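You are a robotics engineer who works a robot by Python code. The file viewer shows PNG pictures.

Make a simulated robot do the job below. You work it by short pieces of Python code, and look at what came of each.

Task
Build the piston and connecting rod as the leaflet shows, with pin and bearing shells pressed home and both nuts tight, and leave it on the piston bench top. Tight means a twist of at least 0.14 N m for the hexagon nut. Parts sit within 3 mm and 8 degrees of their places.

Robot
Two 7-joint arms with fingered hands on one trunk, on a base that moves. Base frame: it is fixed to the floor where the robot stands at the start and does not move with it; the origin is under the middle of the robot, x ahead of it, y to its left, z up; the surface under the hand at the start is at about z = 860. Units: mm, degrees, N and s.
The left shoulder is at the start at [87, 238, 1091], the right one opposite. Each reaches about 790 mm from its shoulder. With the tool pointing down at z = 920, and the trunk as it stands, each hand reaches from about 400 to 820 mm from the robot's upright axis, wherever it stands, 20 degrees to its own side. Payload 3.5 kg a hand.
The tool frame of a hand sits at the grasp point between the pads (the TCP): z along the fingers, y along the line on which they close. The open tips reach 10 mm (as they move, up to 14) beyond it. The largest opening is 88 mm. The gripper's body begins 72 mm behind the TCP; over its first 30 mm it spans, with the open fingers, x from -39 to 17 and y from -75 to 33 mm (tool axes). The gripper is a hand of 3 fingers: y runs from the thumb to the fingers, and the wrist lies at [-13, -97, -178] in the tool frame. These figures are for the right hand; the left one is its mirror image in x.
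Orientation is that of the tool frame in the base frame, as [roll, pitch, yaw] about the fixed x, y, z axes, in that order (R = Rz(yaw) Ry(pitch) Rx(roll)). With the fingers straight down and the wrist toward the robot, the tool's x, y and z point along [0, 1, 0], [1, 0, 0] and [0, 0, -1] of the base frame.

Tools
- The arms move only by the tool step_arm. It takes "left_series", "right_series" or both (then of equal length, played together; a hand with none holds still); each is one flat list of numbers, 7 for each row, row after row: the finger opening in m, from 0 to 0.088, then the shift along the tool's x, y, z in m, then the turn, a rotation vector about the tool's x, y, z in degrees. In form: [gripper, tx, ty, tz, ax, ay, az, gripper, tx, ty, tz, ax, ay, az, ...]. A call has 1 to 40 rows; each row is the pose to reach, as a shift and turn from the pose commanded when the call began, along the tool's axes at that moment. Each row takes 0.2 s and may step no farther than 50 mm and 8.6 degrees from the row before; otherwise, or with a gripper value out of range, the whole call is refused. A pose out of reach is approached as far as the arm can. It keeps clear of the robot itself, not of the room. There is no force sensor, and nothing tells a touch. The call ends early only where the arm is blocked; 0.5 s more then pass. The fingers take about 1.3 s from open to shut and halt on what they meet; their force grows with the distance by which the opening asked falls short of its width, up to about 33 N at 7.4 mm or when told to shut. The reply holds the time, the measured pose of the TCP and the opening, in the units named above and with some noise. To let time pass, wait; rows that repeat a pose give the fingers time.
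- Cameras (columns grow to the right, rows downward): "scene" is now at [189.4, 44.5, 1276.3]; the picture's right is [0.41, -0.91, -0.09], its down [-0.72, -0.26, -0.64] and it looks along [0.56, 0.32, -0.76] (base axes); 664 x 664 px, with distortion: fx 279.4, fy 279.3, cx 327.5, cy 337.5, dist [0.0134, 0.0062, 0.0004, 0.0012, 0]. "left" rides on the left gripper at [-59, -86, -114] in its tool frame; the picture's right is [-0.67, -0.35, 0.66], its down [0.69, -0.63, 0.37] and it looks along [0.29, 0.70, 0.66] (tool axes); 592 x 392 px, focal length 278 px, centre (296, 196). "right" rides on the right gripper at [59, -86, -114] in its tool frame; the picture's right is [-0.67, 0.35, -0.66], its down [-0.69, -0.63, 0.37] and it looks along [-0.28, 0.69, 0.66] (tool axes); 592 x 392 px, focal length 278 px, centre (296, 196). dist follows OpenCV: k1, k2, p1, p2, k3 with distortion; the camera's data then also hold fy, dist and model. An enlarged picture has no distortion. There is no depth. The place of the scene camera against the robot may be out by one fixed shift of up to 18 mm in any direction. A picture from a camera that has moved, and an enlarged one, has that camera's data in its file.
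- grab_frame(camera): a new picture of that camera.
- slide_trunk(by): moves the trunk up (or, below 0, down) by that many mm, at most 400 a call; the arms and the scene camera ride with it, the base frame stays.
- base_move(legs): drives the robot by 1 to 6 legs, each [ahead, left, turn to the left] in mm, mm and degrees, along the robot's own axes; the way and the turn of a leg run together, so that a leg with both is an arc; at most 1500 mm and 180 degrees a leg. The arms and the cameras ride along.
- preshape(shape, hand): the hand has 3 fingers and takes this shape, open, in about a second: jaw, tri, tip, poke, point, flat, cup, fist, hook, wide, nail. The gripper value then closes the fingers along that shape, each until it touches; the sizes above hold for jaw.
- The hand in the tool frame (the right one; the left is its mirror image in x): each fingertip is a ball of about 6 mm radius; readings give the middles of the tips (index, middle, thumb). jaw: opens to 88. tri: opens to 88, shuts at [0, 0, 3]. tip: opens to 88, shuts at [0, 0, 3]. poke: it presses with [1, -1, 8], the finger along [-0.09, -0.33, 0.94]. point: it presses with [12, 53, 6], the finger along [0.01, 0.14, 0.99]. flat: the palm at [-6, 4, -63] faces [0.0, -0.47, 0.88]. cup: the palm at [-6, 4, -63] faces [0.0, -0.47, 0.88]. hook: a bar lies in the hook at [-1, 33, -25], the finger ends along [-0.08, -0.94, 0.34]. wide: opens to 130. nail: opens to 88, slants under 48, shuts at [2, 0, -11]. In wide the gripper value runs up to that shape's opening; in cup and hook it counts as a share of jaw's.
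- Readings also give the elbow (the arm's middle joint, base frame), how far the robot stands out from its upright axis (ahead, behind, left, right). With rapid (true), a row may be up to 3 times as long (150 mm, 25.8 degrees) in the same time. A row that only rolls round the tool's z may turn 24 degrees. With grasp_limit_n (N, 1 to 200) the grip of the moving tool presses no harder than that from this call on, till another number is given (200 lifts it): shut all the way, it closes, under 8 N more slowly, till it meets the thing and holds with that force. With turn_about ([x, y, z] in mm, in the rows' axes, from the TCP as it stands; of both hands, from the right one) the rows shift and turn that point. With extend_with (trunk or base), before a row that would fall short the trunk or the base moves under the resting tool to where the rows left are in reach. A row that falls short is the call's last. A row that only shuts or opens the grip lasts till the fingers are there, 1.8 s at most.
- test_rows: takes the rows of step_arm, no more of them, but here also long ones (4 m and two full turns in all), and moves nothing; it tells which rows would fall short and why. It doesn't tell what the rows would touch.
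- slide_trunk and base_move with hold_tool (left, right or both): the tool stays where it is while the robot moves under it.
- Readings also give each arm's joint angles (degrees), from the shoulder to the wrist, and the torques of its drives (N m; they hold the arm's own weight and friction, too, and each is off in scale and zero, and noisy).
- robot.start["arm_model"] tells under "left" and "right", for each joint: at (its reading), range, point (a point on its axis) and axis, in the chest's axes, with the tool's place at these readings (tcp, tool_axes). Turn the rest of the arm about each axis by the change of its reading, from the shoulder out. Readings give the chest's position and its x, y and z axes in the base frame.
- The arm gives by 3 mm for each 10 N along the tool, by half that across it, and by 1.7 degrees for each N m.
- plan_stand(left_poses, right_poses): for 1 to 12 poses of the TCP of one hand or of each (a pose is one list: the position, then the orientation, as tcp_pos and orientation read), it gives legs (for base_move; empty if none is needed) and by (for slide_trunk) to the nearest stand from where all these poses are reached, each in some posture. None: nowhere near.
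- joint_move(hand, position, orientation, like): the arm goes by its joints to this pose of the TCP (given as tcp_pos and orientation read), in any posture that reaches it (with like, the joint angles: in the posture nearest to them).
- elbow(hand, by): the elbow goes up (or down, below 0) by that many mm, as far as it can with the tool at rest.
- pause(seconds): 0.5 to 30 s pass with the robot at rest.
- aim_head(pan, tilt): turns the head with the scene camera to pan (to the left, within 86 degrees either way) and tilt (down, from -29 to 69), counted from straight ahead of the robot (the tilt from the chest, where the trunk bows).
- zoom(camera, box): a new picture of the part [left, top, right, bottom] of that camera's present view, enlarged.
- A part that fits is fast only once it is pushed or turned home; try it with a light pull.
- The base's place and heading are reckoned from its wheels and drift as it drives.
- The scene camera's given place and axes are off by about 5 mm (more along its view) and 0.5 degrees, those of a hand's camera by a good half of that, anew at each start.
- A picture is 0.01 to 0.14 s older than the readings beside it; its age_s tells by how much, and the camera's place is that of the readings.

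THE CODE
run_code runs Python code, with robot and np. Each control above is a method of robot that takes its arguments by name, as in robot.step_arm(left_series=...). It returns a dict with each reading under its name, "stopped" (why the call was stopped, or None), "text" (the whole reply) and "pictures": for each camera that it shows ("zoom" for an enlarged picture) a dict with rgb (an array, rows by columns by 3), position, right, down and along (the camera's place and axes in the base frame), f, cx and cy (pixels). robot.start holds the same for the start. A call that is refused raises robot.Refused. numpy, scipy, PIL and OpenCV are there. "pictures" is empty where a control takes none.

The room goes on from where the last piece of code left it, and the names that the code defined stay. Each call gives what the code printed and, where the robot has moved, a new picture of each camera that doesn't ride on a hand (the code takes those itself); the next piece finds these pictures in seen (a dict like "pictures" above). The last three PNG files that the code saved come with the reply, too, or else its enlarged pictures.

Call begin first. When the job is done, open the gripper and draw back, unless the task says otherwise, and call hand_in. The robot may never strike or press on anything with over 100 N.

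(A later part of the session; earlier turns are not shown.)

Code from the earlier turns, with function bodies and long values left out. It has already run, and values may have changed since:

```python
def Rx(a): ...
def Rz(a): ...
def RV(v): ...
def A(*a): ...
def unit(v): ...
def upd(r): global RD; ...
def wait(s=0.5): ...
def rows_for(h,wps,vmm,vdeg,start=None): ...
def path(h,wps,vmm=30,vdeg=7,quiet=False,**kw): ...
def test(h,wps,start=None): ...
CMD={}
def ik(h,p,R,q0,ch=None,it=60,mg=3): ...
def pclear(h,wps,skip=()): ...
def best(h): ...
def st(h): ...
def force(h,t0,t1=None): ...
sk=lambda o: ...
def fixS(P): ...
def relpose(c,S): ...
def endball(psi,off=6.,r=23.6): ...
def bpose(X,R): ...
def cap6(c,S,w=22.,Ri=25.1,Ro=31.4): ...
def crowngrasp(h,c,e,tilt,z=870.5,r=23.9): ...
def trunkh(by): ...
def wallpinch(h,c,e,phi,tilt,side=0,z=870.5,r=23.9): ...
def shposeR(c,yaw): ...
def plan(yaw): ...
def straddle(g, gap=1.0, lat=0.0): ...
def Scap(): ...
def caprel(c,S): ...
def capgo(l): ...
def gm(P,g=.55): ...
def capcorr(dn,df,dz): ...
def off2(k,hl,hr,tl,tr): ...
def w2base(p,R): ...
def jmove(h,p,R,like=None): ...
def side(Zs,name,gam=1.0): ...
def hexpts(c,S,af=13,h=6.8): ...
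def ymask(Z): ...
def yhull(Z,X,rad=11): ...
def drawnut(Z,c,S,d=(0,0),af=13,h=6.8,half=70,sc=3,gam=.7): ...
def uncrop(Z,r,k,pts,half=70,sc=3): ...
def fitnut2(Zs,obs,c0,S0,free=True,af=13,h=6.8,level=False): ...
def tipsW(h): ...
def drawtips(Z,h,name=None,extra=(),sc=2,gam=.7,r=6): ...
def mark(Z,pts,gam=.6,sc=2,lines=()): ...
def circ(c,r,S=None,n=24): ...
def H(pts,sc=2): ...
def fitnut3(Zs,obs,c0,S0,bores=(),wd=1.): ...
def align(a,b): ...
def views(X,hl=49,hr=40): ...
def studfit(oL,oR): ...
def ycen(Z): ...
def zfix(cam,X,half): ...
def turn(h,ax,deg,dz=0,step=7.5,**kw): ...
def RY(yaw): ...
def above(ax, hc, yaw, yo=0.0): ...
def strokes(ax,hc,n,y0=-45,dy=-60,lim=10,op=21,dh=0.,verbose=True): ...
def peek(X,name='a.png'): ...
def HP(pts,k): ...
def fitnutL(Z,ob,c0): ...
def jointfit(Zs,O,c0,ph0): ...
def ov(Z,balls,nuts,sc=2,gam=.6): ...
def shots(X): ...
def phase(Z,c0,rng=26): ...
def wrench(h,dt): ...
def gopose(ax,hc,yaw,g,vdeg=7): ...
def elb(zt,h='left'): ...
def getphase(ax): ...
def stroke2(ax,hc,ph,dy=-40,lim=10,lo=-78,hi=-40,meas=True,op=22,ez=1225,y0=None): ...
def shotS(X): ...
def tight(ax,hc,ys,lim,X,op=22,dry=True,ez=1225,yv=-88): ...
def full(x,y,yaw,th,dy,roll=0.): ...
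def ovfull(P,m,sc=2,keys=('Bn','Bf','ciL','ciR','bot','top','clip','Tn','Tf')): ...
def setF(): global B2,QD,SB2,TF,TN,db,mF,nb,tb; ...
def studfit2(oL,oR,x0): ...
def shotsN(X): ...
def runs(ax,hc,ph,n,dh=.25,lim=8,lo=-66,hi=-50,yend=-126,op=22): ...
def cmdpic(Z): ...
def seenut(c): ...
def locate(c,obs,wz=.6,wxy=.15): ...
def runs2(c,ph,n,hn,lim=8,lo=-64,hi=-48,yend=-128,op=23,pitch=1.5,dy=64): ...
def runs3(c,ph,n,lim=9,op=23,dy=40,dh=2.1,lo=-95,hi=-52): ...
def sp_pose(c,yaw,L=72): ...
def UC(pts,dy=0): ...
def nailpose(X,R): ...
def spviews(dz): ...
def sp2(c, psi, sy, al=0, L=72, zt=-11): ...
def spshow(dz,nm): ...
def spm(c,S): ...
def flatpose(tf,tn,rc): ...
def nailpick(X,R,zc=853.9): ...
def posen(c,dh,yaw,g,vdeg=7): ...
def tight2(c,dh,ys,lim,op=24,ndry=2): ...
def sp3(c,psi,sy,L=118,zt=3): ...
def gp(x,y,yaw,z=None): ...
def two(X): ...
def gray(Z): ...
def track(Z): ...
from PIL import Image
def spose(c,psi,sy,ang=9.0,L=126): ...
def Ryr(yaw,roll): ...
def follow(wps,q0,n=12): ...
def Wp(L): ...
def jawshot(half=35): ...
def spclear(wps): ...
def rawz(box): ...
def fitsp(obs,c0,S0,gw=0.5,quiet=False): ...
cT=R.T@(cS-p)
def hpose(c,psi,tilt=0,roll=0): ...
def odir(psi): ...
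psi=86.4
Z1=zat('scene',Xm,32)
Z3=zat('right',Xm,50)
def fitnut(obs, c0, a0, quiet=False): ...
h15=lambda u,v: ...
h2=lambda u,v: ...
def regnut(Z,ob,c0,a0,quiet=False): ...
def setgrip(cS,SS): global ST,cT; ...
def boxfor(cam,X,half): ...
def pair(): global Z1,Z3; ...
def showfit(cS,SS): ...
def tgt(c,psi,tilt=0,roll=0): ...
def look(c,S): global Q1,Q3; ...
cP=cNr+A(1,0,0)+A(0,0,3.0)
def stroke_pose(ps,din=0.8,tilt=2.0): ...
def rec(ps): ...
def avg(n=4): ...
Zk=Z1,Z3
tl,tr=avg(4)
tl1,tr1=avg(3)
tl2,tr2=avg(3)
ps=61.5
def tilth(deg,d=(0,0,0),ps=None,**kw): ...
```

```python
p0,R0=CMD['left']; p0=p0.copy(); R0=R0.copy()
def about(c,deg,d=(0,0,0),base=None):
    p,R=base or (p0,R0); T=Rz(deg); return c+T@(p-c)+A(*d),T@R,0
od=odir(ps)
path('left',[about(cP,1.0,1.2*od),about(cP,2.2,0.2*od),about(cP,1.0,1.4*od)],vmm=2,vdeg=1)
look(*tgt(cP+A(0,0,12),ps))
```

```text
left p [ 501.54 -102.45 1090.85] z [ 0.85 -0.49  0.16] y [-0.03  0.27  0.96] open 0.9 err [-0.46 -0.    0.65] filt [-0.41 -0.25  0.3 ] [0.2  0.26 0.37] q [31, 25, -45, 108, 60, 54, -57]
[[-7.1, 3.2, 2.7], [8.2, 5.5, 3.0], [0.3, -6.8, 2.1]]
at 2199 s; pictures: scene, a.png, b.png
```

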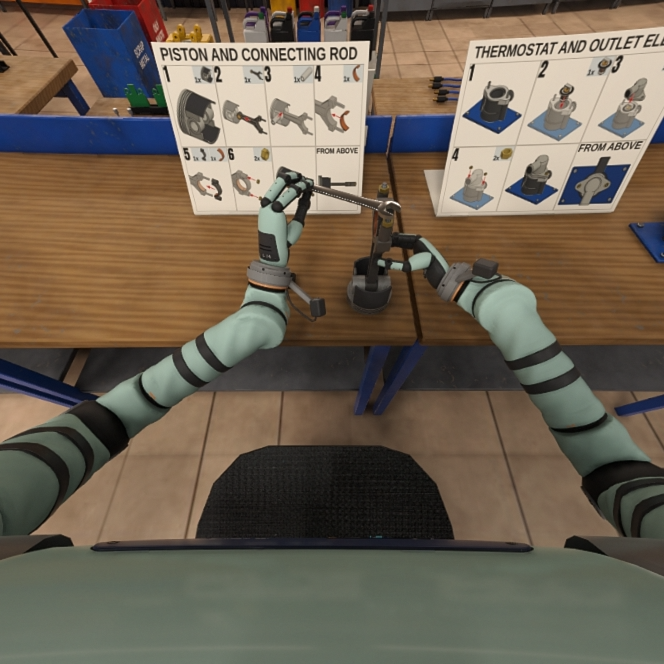

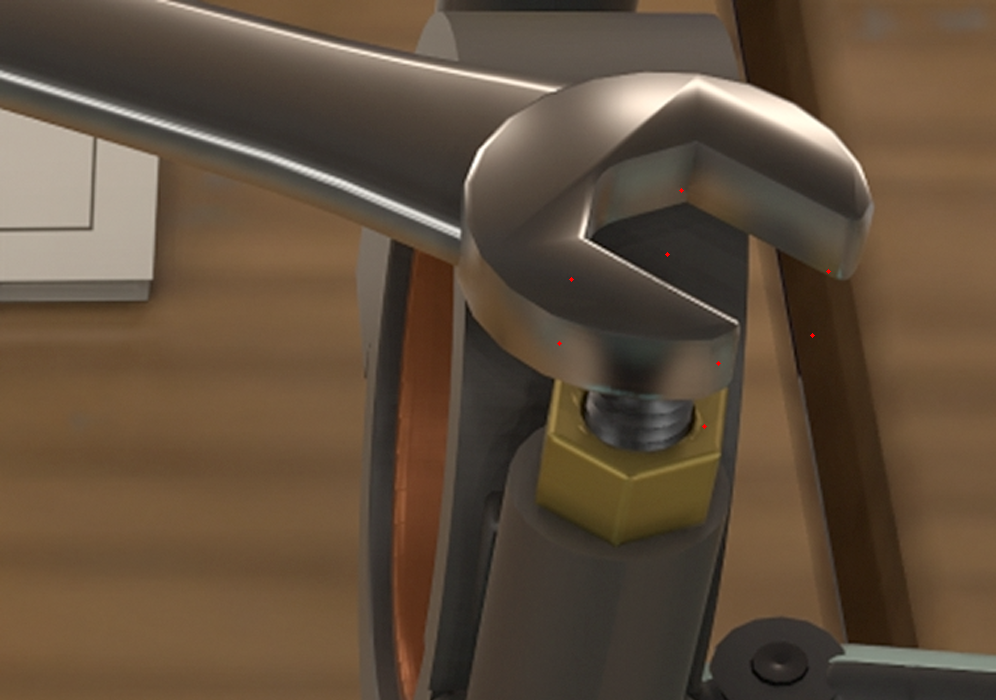

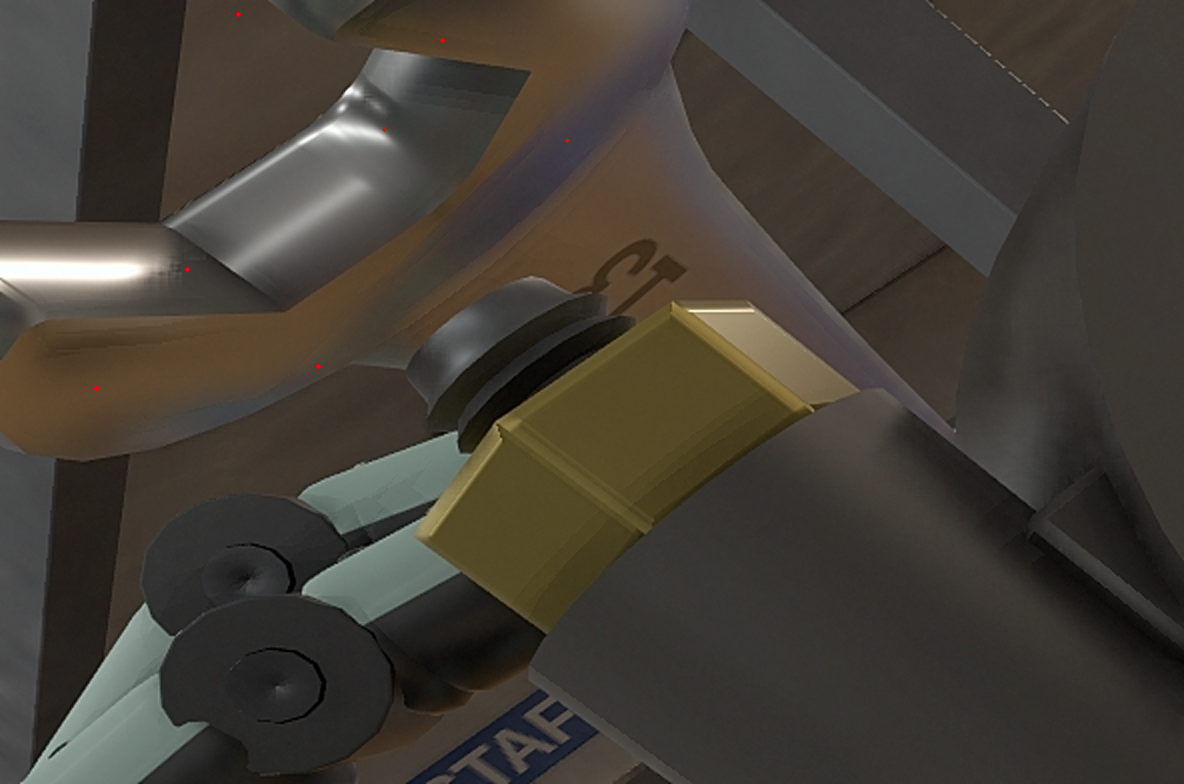

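```python
NS=[(2,1,h15(547,433)),(3,1,h15(628,478)),(4,1,h15(720,455)),(3,0,h15(616,543)),(2,0,h15(536,499)),(4,0,h15(704,522))]
NR=[(3,1,h2(418,535)),(4,1,h2(500,425)),(5,1,h2(674,302)),(6,1,h2(750,302)),(4,0,h2(652,527)),(5,0,h2(812,410))]
cNr=A(444.3,-214.6,1074.7)
Q1,a1_=regnut(Z1,NS,cNr,-13.6); Q3,a3_=regnut(Z3,NR,cNr,-13.6)
obs=[(Q1,'cnb',h15(581,237)),(Q1,'cfb',h15(696,143)),(Q1,'tnb',h15(738,323)),(Q1,'cf',h15(688,201)),(Q1,'tf',h15(847,278)),(Q1,'tfb',h15(860,218)),(Q3,'cn',h2(288,311)),(Q3,'cnb',h2(165,224)),(Q3,'cf',h2(530,71)),(Q3,'tn',h2(48,320)),(Q3,'tf',h2(336,38))]
cS,SS=fitsp(obs,cNr+A(0,0,18),Rz(62+180)@Rx(180),gw=.3); showfit(cS,SS)
print((SS.T@(best('left')[0]+best('left')[1]@A(0,-1.5,3)-cS)).round(1))
```

```text
reg rms 0.12 shift [-0.7  4.5] corner dir -12.0
reg rms 0.15 shift [1.6 0.6] corner dir -11.0
rms 0.24 c [ 445.  -215.4 1091.8] shank [-0.46 -0.89  0.02] normal [ 0.04 -0.05 -1.  ] in tool [-122.9  -28.2    7.6] grip err [ 0.7 -0.2 -0.8]
rel [ 0.7 -0.8 17.1] psi 62.8 pitch 1.3 roll -3.6
[-125.9   -1.9   -0.9]
at 2199 s; pictures: a.png
```

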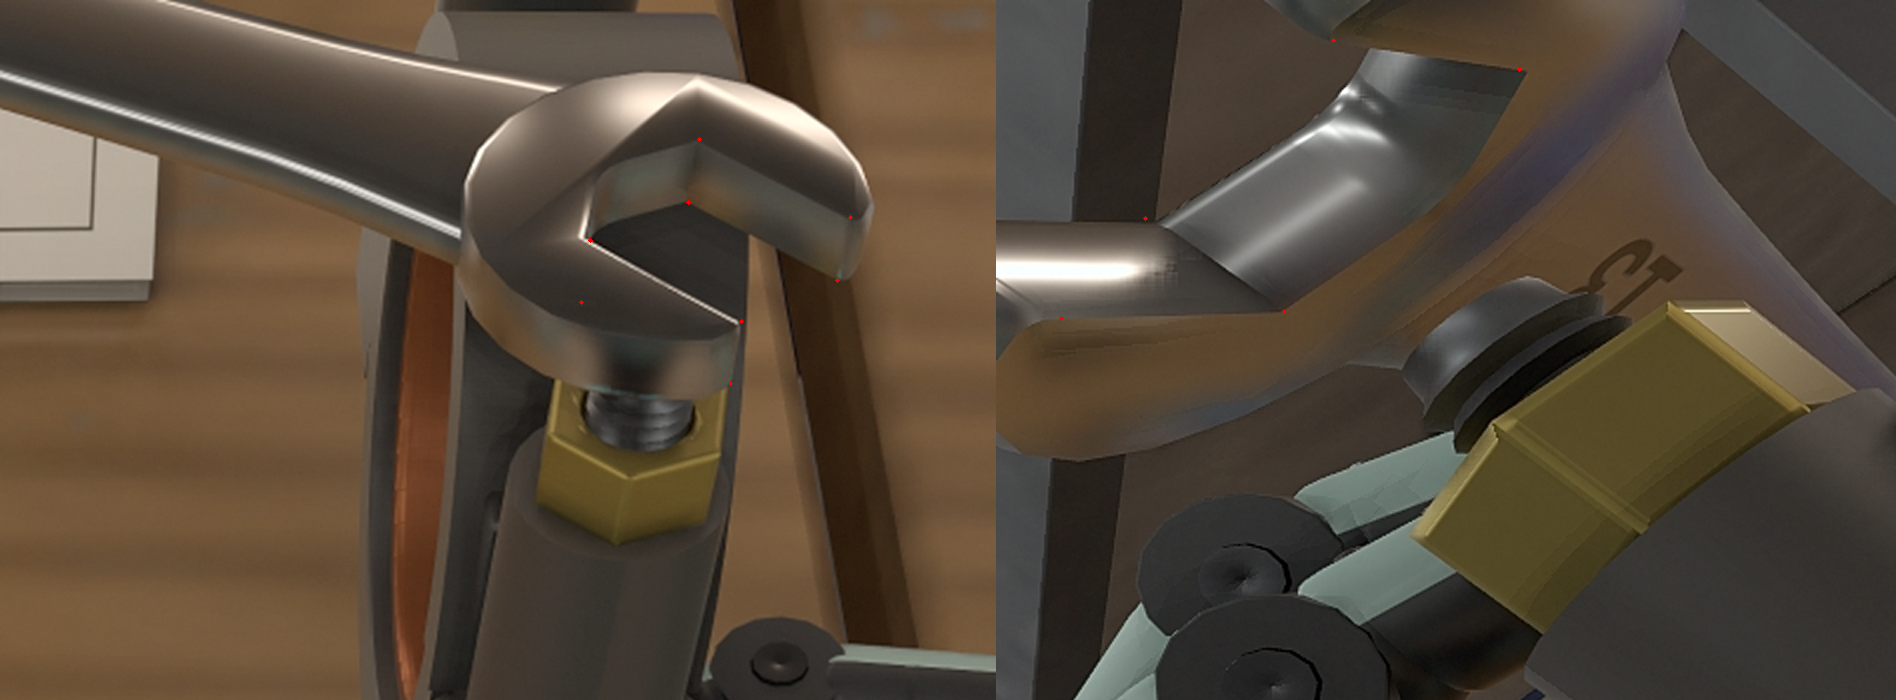

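```python
setgrip(cS,SS); psi=123.5
c2=cNr-17*odir(psi)+A(0,0,2.5)
wps=[(*hpose(cNr+A(0,0,18)-8*odir(90),80),0),(*hpose(cNr+A(0,0,18)-18*odir(110),105),0),(*hpose(c2+A(0,0,10)-2*odir(psi),psi),0),(*hpose(c2,psi),0)]
print(pclear('left',wps),test('left',wps+[(*hpose(cNr,psi),0)]))
path('left',wps,vmm=9,vdeg=4)
look(*tgt(c2,psi))
```

```text
(64.4, 'table') every row is in reach
left fingertips at the last pose, as now bent (base frame): [[375.0, 186.0, 1081.0], [365.0, 197.0, 1081.0], [372.0, 190.0, 1070.0]]
left p [ 370.15  -95.64 1080.3 ] z [0.86 0.5  0.1 ] y [-0.19  0.13  0.97] open 0.6 err [ 2.26 -2.49  1.49] filt [ 2.03 -2.3   1.38] [-0.05  0.18 -0.05] q [22, -1, -61, 106, 22, 110, -141]
[[-6.4, 4.0, 2.8], [8.3, 6.0, 3.3], [1.4, -6.8, 1.5]]
at 2204 s; pictures: scene, a.png, b.png
```

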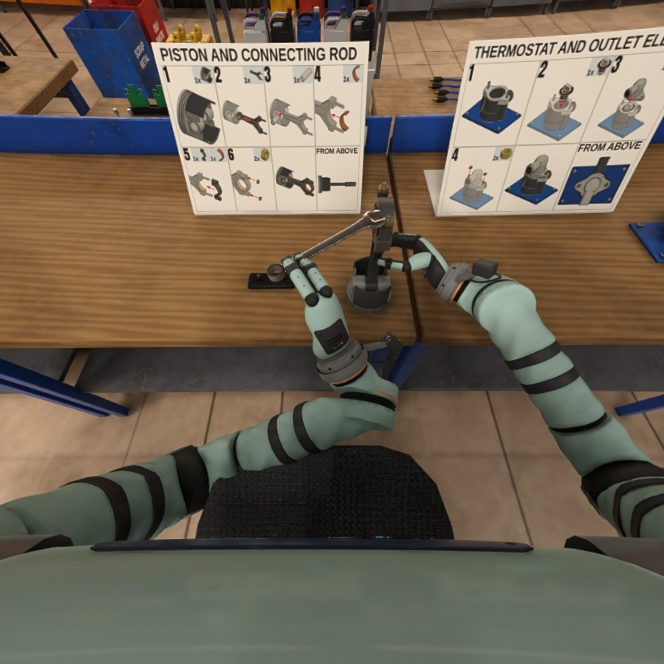

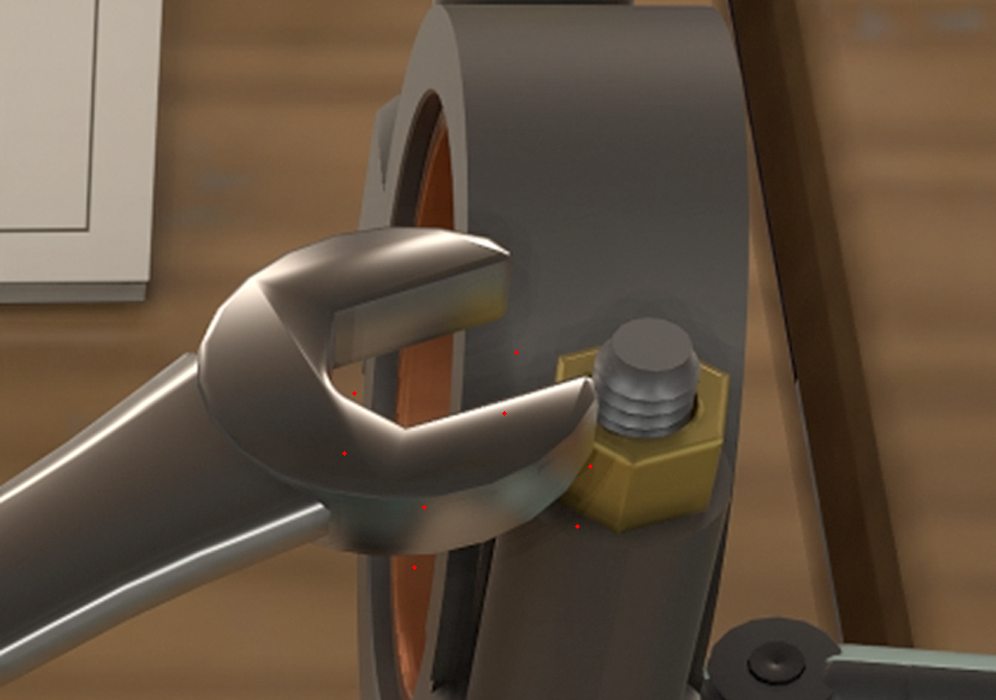

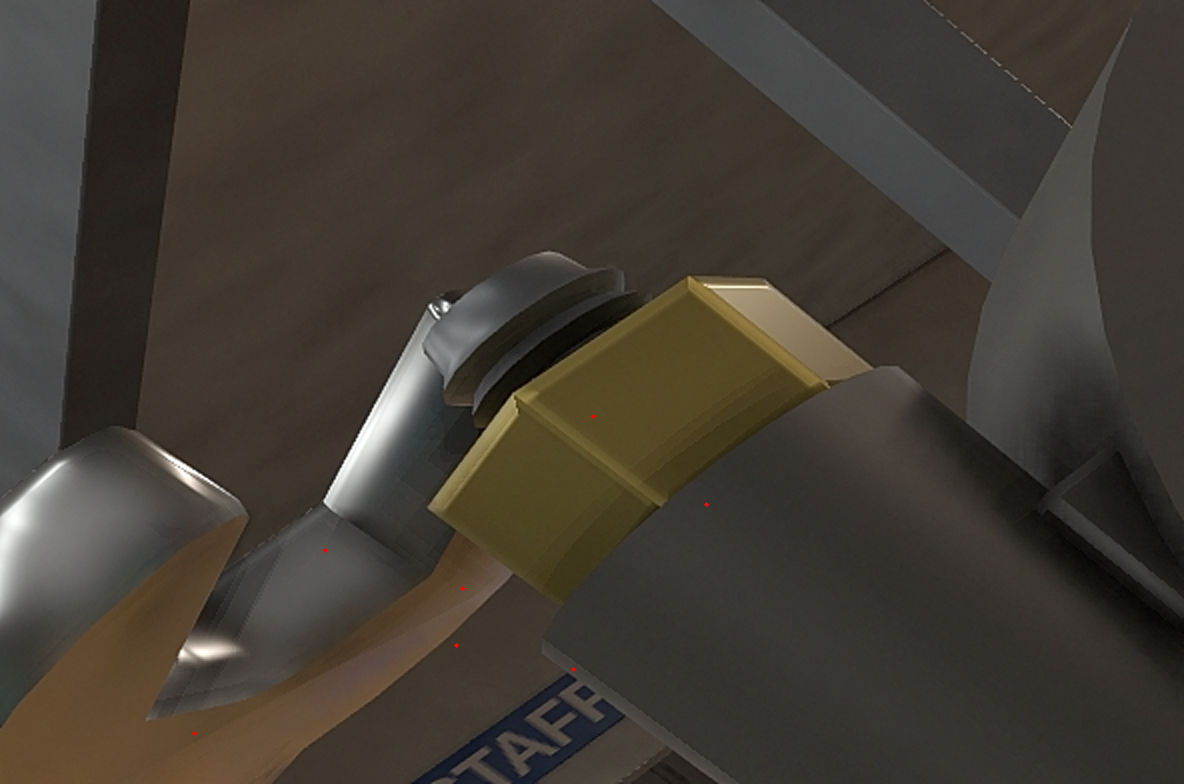

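```python
NS=[(3,1,h15(633,464)),(4,1,h15(724,441)),(5,1,h15(728,376)),(3,0,h15(621,530)),(4,0,h15(707,509))]
NR=[(3,1,h2(431,508)),(4,1,h2(516,400)),(5,1,h2(690,277)),(6,1,h2(766,279)),(4,0,h2(668,502)),(5,0,h2(828,385))]
cNr=A(445.4,-215,1074.7)
Q1,a1_=regnut(Z1,NS,cNr,-12); Q3,a3_=regnut(Z3,NR,cNr,-12)
obs=[(Q1,'cnb',h15(405,430)),(Q1,'cfb',h15(335,312)),(Q1,'tnb',h15(587,378)),(Q1,'cf',h15(330,370)),(Q1,'tf',h15(501,318)),(Q1,'tfb',h15(507,254)),(Q3,'cn',h2(146,720)),(Q3,'cfb',h2(326,501)),(Q3,'cf',h2(432,577)),(Q3,'tn',h2(246,514)),(Q3,'tnb',h2(128,428)),(Q3,'tfb',h2(432,303))]
cS,SS=fitsp(obs,c2,Rz(psi+180)@Rx(180),gw=.3); showfit(cS,SS); print((cS-(cNr-17*odir(psi))).round(1)); st('left'); st('right')
```

```text
reg rms 0.1 shift [-1.4  4.6] corner dir -10.5
reg rms 0.15 shift [0.9 2.5] corner dir -11.1
rms 0.31 c [ 439.2 -196.7 1084.3] shank [ 0.55 -0.83  0.05] normal [ 0.   -0.06 -1.  ] in tool [-120.2  -21.6    9.4] grip err [-1.6  3.7 -1.1]
rel [-6.2 18.3  9.6] psi 123.7 pitch 2.8 roll 1.7
[-0.8  2.2  9.6]
left p [ 370.15  -95.64 1080.3 ] z [0.86 0.5  0.1 ] y [-0.19  0.13  0.97] open 0.6 err [ 2.26 -2.49  1.49] filt [ 2.03 -2.3   1.38] [-0.05  0.18 -0.05] q [22, -1, -61, 106, 22, 110, -141]
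right p [ 482.68 -221.44  981.58] z [ 0.04  1.   -0.03] y [ 1.   -0.04 -0.02] open 21.2 err [ 0.9  -2.95 -2.5 ] filt [ 0.76 -2.68 -2.21] [ 0.1  -0.14 -0.01] q [15, 33, -15, 112, 93, -33, 52]
at 2204 s; pictures: a.png
```

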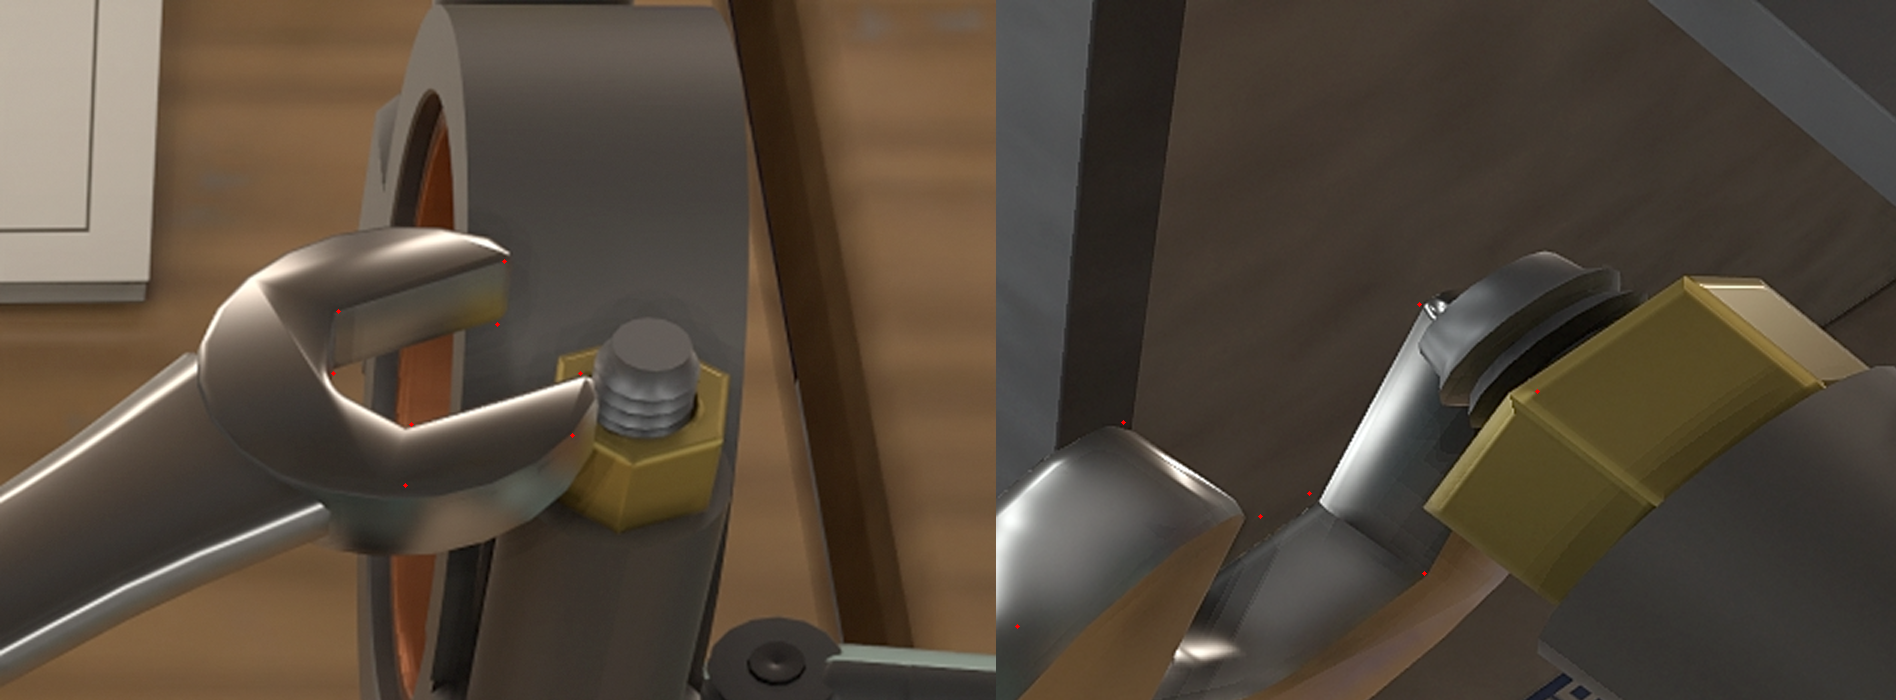

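```python
setgrip(cS,SS); psi=124
c2=cNr-16*odir(psi)+A(0,0,2.3)
path('left',[(*hpose(c2,psi),0)],vmm=3,vdeg=2)
look(*tgt(c2,psi))
```

```text
left p [ 369.5   -98.64 1078.66] z [0.86 0.5  0.12] y [-0.18  0.07  0.98] open 0.6 err [ 0.   -1.46  0.44] filt [ 0.98 -1.87  0.9 ] [-0.01  0.37  0.26] q [22, 0, -62, 106, 22, 108, -142]
[[-6.4, 4.0, 2.8], [8.3, 6.0, 3.3], [1.4, -6.8, 1.5]]
at 2204 s; pictures: scene, a.png, b.png
```

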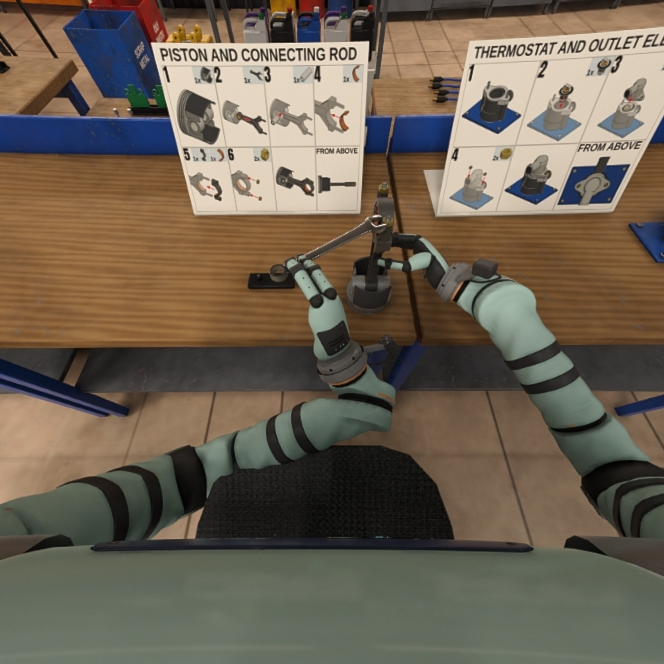

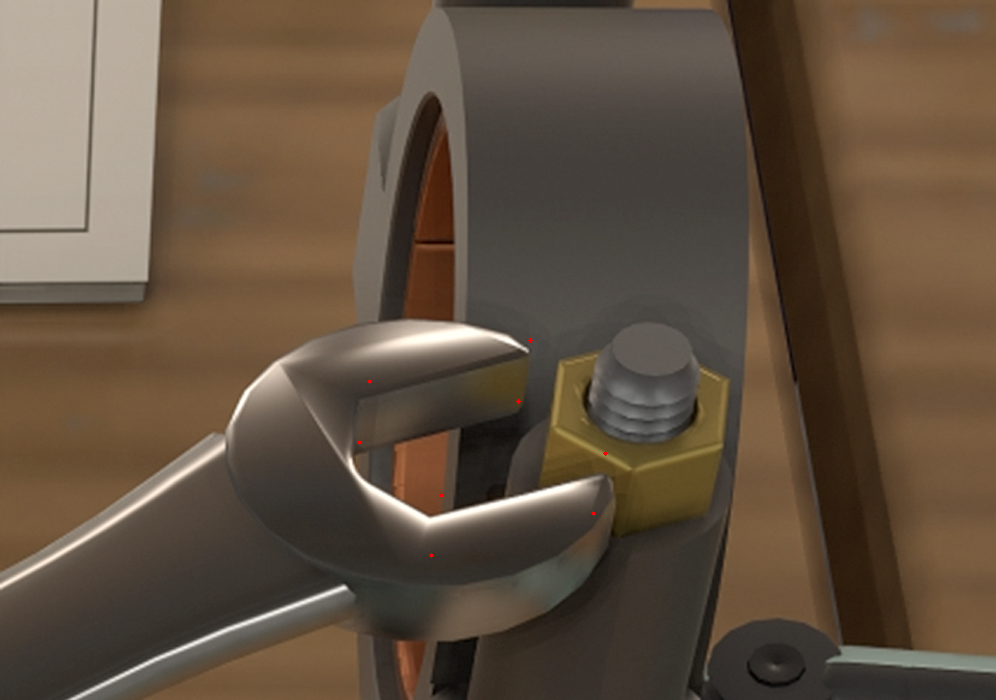

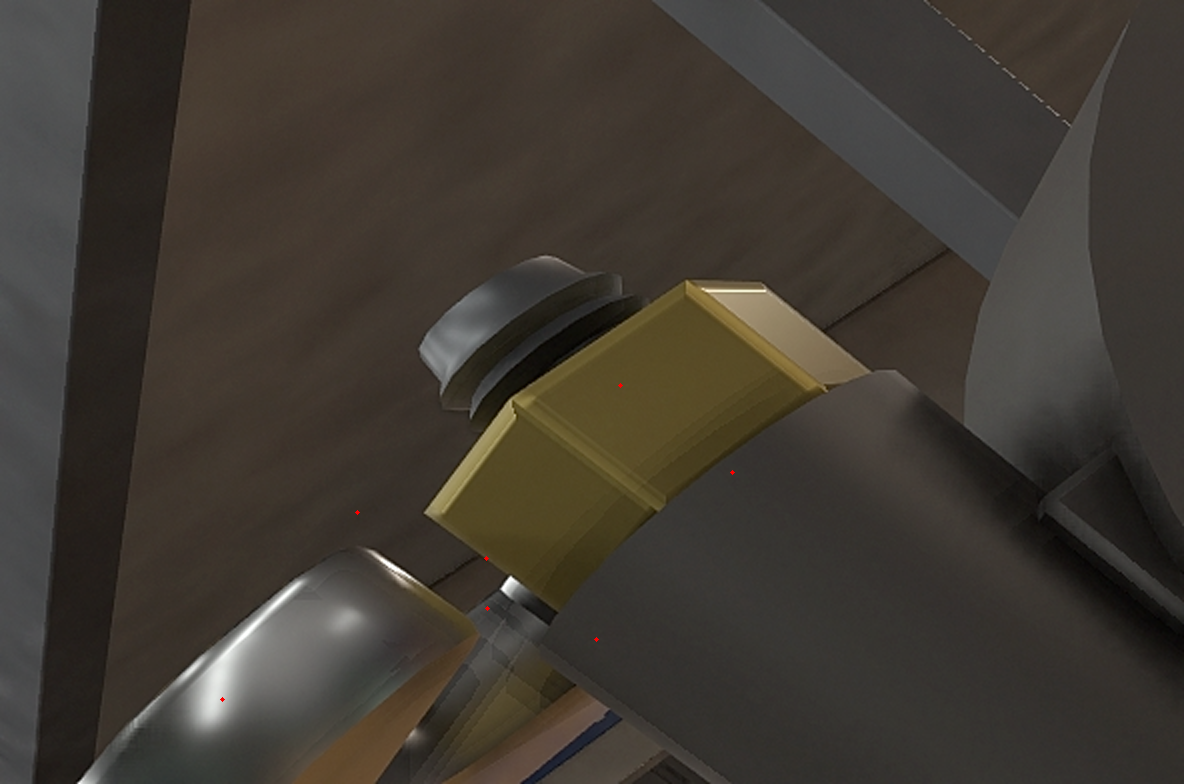

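```python
NS=[(k,t,uv+A(-1,4)/1.5) for k,t,uv in NS]; NR=[(k,t,uv+A(-3,5)/2) for k,t,uv in NR]
Q1,a1_=regnut(Z1,NS,cNr,-12); Q3,a3_=regnut(Z3,NR,cNr,-12)
obs=[(Q1,'cnb',h15(430,518)),(Q1,'cfb',h15(357,402)),(Q1,'tnb',h15(605,476)),(Q1,'cf',h15(352,459)),(Q1,'tf',h15(521,410)),(Q1,'tfb',h15(528,350)),(Q3,'cfb',h2(501,593)),(Q3,'tn',h2(476,632)),(Q3,'tnb',h2(362,547))]
cS,SS=fitsp(obs,c2,Rz(psi+180)@Rx(180),gw=.3); showfit(cS,SS); print((cS-c2).round(1))
assert np.linalg.norm(cS-c2)<2.5
setgrip(cS,SS)
cP=cNr+A(0,0,2.2)
path('left',[(*hpose(cP-15*odir(psi),psi),0),(*hpose(cP-1.0*odir(psi),psi),0)],vmm=2.5,vdeg=2)
look(*tgt(cP-1.0*odir(psi),psi))
```

```text
reg rms 0.09 shift [-1.4  4.3] corner dir -10.5
reg rms 0.15 shift [1.7 3.3] corner dir -11.0
rms 0.34 c [ 439.7 -199.6 1076.2] shank [ 0.56 -0.83  0.  ] normal [-0. -0. -1.] in tool [-120.7  -21.8    9.1] grip err [-1.3  3.3 -1.4]
rel [-5.7 15.4  1.5] psi 124.1 pitch 0.0 roll 0.1
[-0.5  0.2 -0.8]
left p [ 374.48 -112.27 1079.29] z [0.86 0.5  0.13] y [-0.19  0.06  0.98] open 0.6 err [-0.63 -0.32  0.56] filt [ 0.32 -1.23  0.76] [0.07 0.14 0.14] q [25, -2, -62, 102, 22, 110, -143]
[[-6.4, 4.0, 2.8], [8.3, 6.0, 3.3], [1.4, -6.8, 1.5]]
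at 2206 s; pictures: scene, a.png, b.png
```

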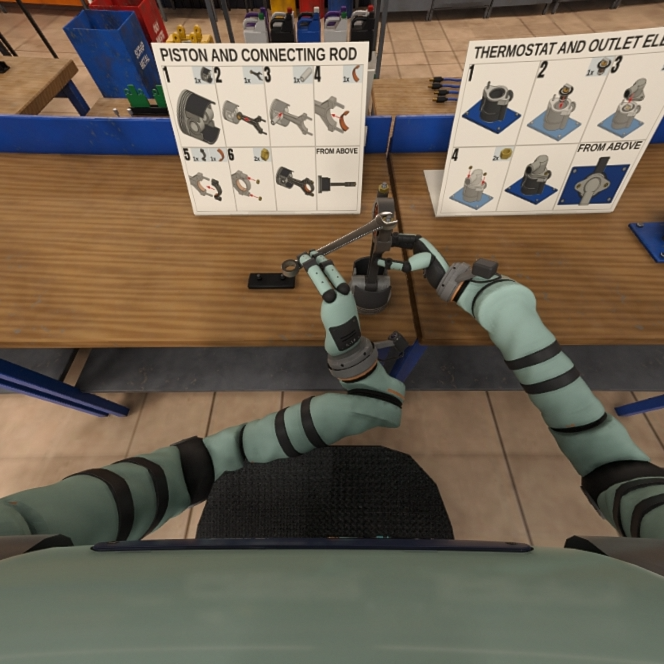

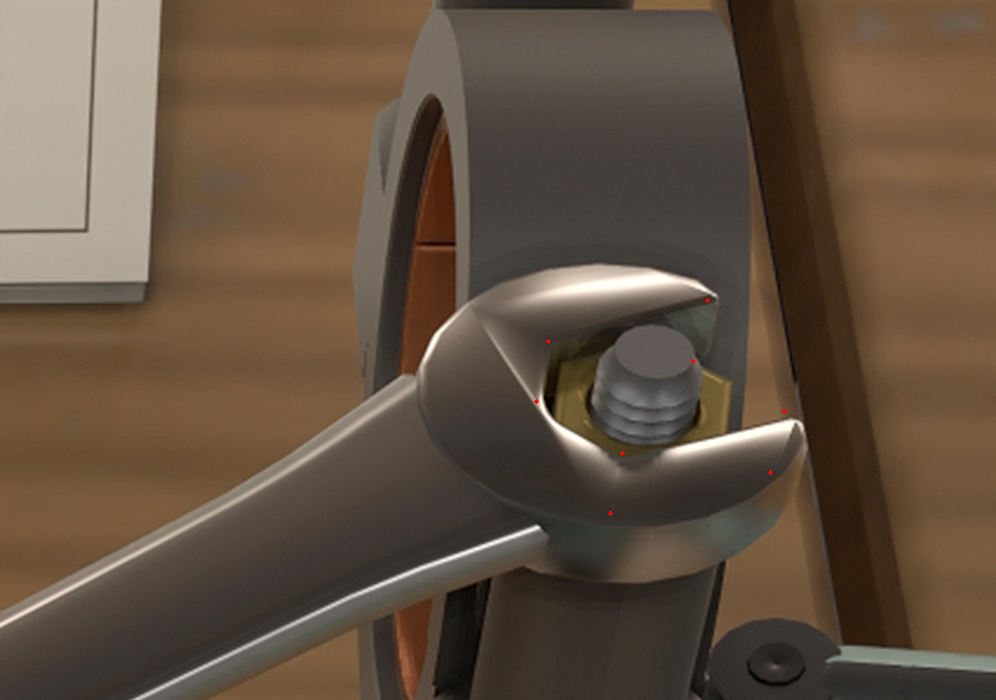

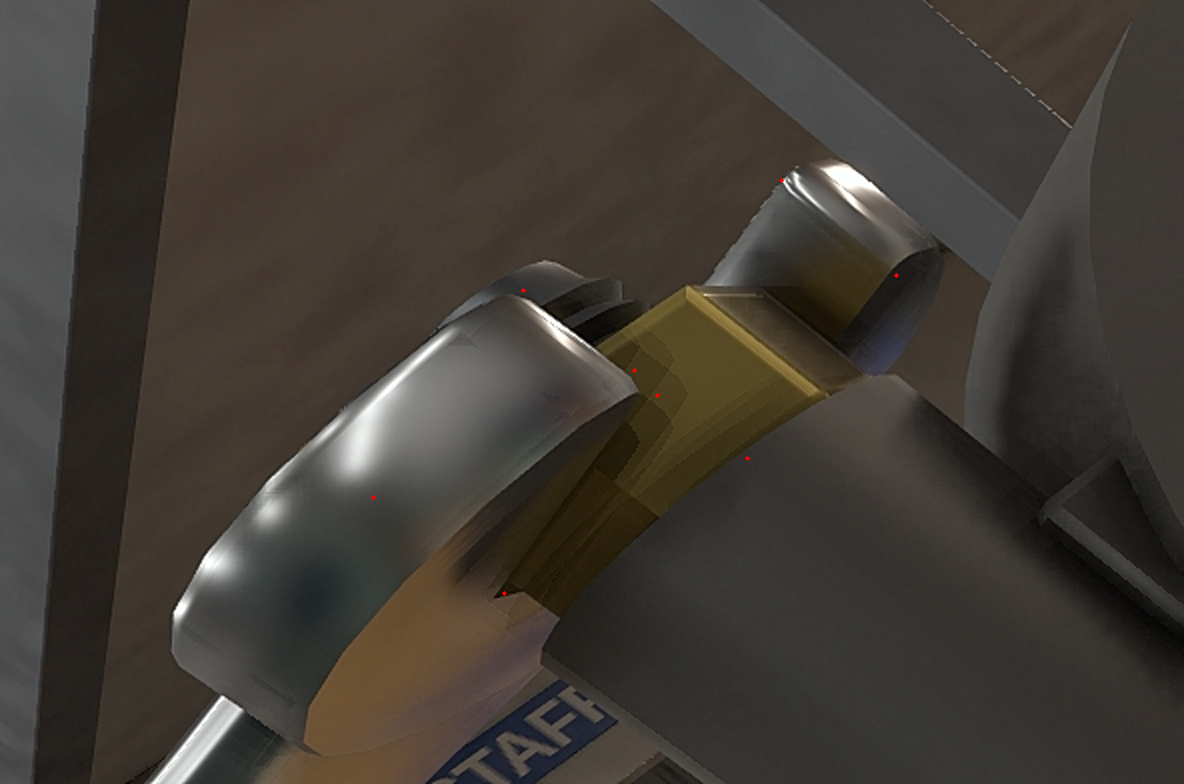

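```python
cP=cNr+A(0,0,1.0)
path('left',[(*stroke_pose(psi),0)],vmm=2,vdeg=1.5,quiet=True)
t0L,t0R=avg(3); LOG=[]; ims=[]
for ps in (psi-6,psi-12,psi-18,psi-24):
    path('left',[(*stroke_pose(ps),0)],vmm=3.5,vdeg=1.6,quiet=True); rec(ps)
    if np.linalg.norm(force('right',t0R,LOG[-1]['tr'])[:2])>5: break
Image.fromarray(np.concatenate(ims,1)).save('a.png')
```

```text
118 L [ 2.06  0.91  0.71  0.01 -0.02 -0.03] R [-2.48 -0.7  -0.17  0.    0.01  0.06] [[-6.4, 4.0, 2.8], [7.7, 6.6, 3.7], [1.4, -6.8, 1.5]]
112 L [ 3.43  1.31  1.28  0.03 -0.03 -0.05] R [-2.06  0.26 -0.18  0.    0.    0.18] [[-6.4, 4.0, 2.8], [7.7, 6.6, 3.7], [1.4, -6.8, 1.5]]
106 L [ 5.22  2.26  2.52  0.06 -0.06 -0.16] R [-1.91  0.45 -0.33  0.    0.01  0.18] [[-6.4, 4.0, 2.8], [7.7, 6.6, 3.7], [-0.2, -7.3, 1.6]]
100 L [ 7.85  2.35  3.93  0.09 -0.07 -0.24] R [-2.6   1.17 -0.7  -0.01 -0.01  0.05] [[-6.4, 4.0, 2.8], [7.7, 6.6, 3.7], [-0.2, -7.3, 1.6]]
at 2215 s; pictures: scene, a.png
```

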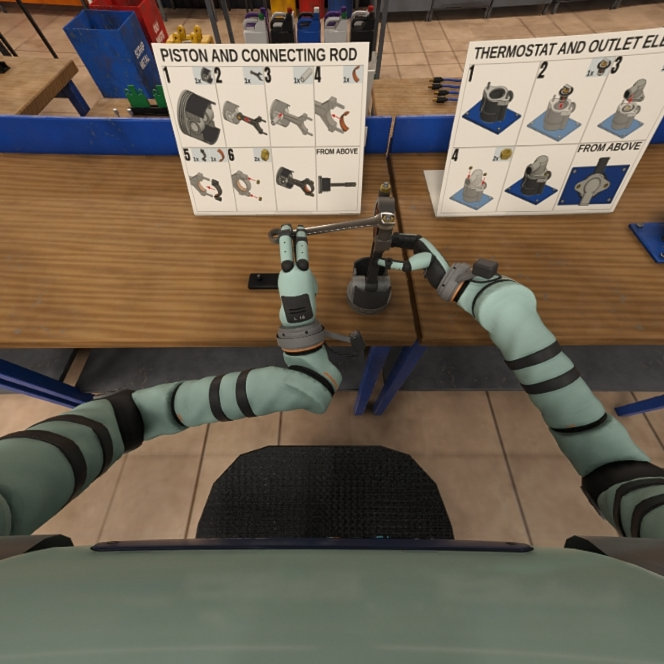

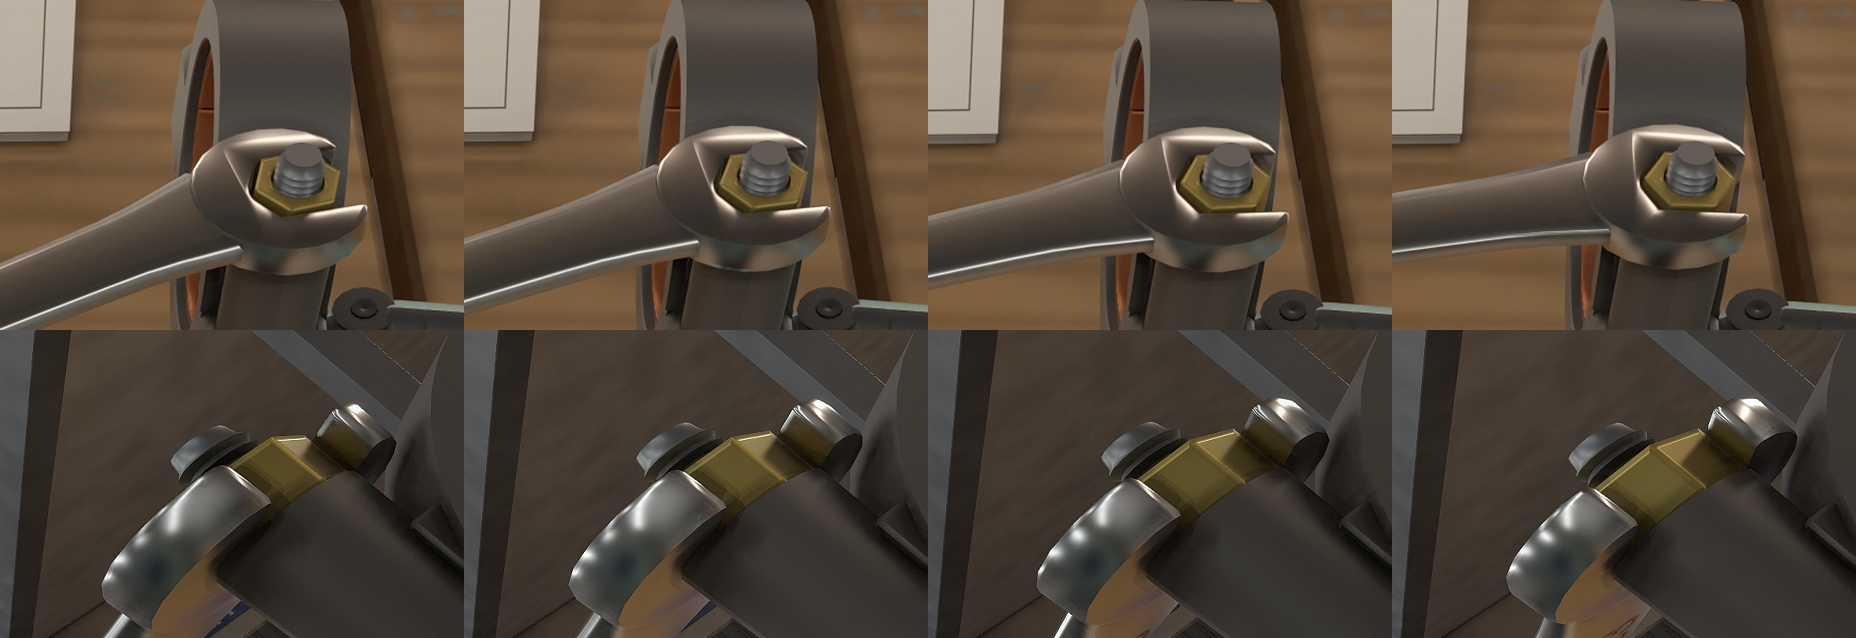

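```python
ims=[]
for ps in (psi-31,psi-38,psi-45,psi-52):
    path('left',[(*stroke_pose(ps),0)],vmm=3.5,vdeg=1.6,quiet=True); rec(ps)
    if np.linalg.norm(force('right',t0R,LOG[-1]['tr'])[:2])>5: break
Image.fromarray(np.concatenate(ims,1)).save('a.png'); st('left'); st('right')
```

```text
93 L [ 9.68  2.35  5.07  0.12 -0.07 -0.24] R [-1.48  2.   -0.62 -0.02 -0.02  0.13] [[-6.4, 4.0, 2.8], [7.7, 6.6, 3.7], [-0.2, -7.3, 1.6]]
86 L [10.41  2.74  6.04  0.16 -0.08 -0.45] R [-1.45  2.19 -0.59 -0.01 -0.02  0.2 ] [[-6.4, 4.0, 2.8], [7.7, 6.6, 3.7], [-0.2, -7.3, 1.6]]
79 L [11.1   2.65  7.24  0.18 -0.09 -0.43] R [-1.46  2.71 -0.69 -0.02 -0.02  0.16] [[-6.4, 4.0, 2.8], [7.7, 6.6, 3.7], [-0.2, -7.3, 1.6]]
72 L [12.29  1.37  7.17  0.22 -0.11 -0.51] R [-2.18  2.72 -0.44 -0.02 -0.03  0.3 ] [[-6.4, 4.0, 2.8], [8.1, 5.0, 2.7], [-0.2, -7.3, 1.6]]
left p [ 482.88  -94.77 1077.62] z [ 0.92 -0.38  0.13] y [-0.08  0.16  0.98] open 0.5 err [-0.47  1.04  0.3 ] filt [-0.44  0.38  0.32] [-0.04 -0.19 -0.05] q [55, 40, -79, 113, 66, 98, -89]
right p [ 482.87 -221.17  983.22] z [ 0.04  1.   -0.03] y [ 1.   -0.04 -0.03] open 19.5 err [ 1.04 -2.16  0.2 ] filt [ 0.96 -2.41 -0.58] [ 0.1   0.16 -0.21] q [15, 33, -15, 112, 93, -33, 53]
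at 2222 s; pictures: scene, a.png
```

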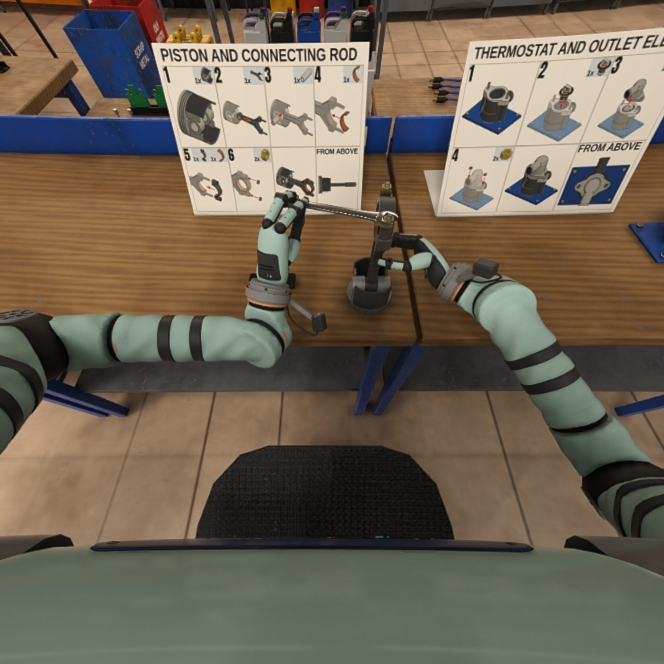

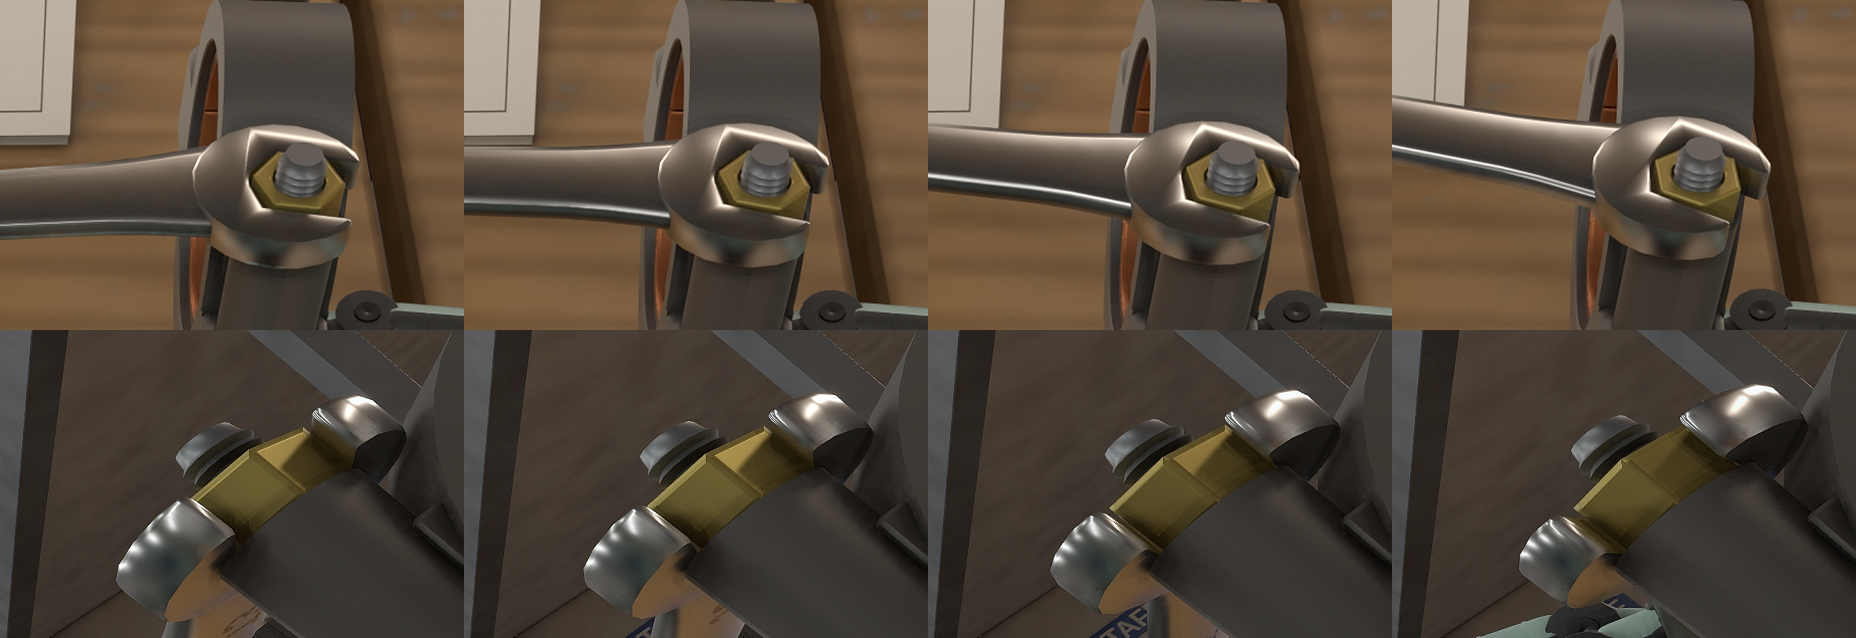

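```python
def loadtest(ps,n=4):
    tl,tr=avg(n); pair(); Zk=Z1,Z3
    path('left',[(*stroke_pose(ps+5.5),0),(*stroke_pose(ps+4.5),0)],vmm=3,vdeg=1.4,quiet=True); tl1,tr1=avg(n)
    pair(); Zu=Z1,Z3
    path('left',[(*stroke_pose(ps+3),0)],vmm=3,vdeg=1.4,quiet=True); tl2,tr2=avg(n)
    print('L loaded-unl',wrench('left',tl-tl2).round(2),'slope(1.5deg)',wrench('left',tl2-tl1).round(2)); print('R',wrench('right',tr-tr1).round(2),wrench('right',tr-tr2).round(2))
    print('dL',(tl-tl2).round(2),(tl2-tl1).round(2),'dR',(tr-tr1).round(2))
    Image.fromarray(np.concatenate([np.concatenate([mark(Z[0],[],sc=1,gam=.8)[:392],mark(Z[1],[],sc=1,gam=.8)],1) for Z in (Zk,Zu)],0)).save('a.png')
    return tl,tr,tl1,tr1,tl2,tr2
ps=66
path('left',[(*stroke_pose(ps),0)],vmm=3,vdeg=1.4,quiet=True)
LT=loadtest(ps)
```

```text
L loaded-unl [ 1.97 -1.37 -0.87  0.01 -0.   -0.03] slope(1.5deg) [ 0.33 -0.11 -0.19  0.   -0.   -0.03]
R [-3.44  0.96  0.28 -0.01 -0.02  0.21] [-2.12  1.2  -0.06 -0.02 -0.03 -0.02]
dL [ 0.17  0.07 -0.38 -0.47  0.32 -0.1  -0.01] [ 0.01  0.01 -0.09 -0.17  0.05 -0.01  0.01] dR [-0.17 -0.3  -1.19  1.19  0.27 -0.46 -0.08]
at 2232 s; pictures: scene, a.png
```

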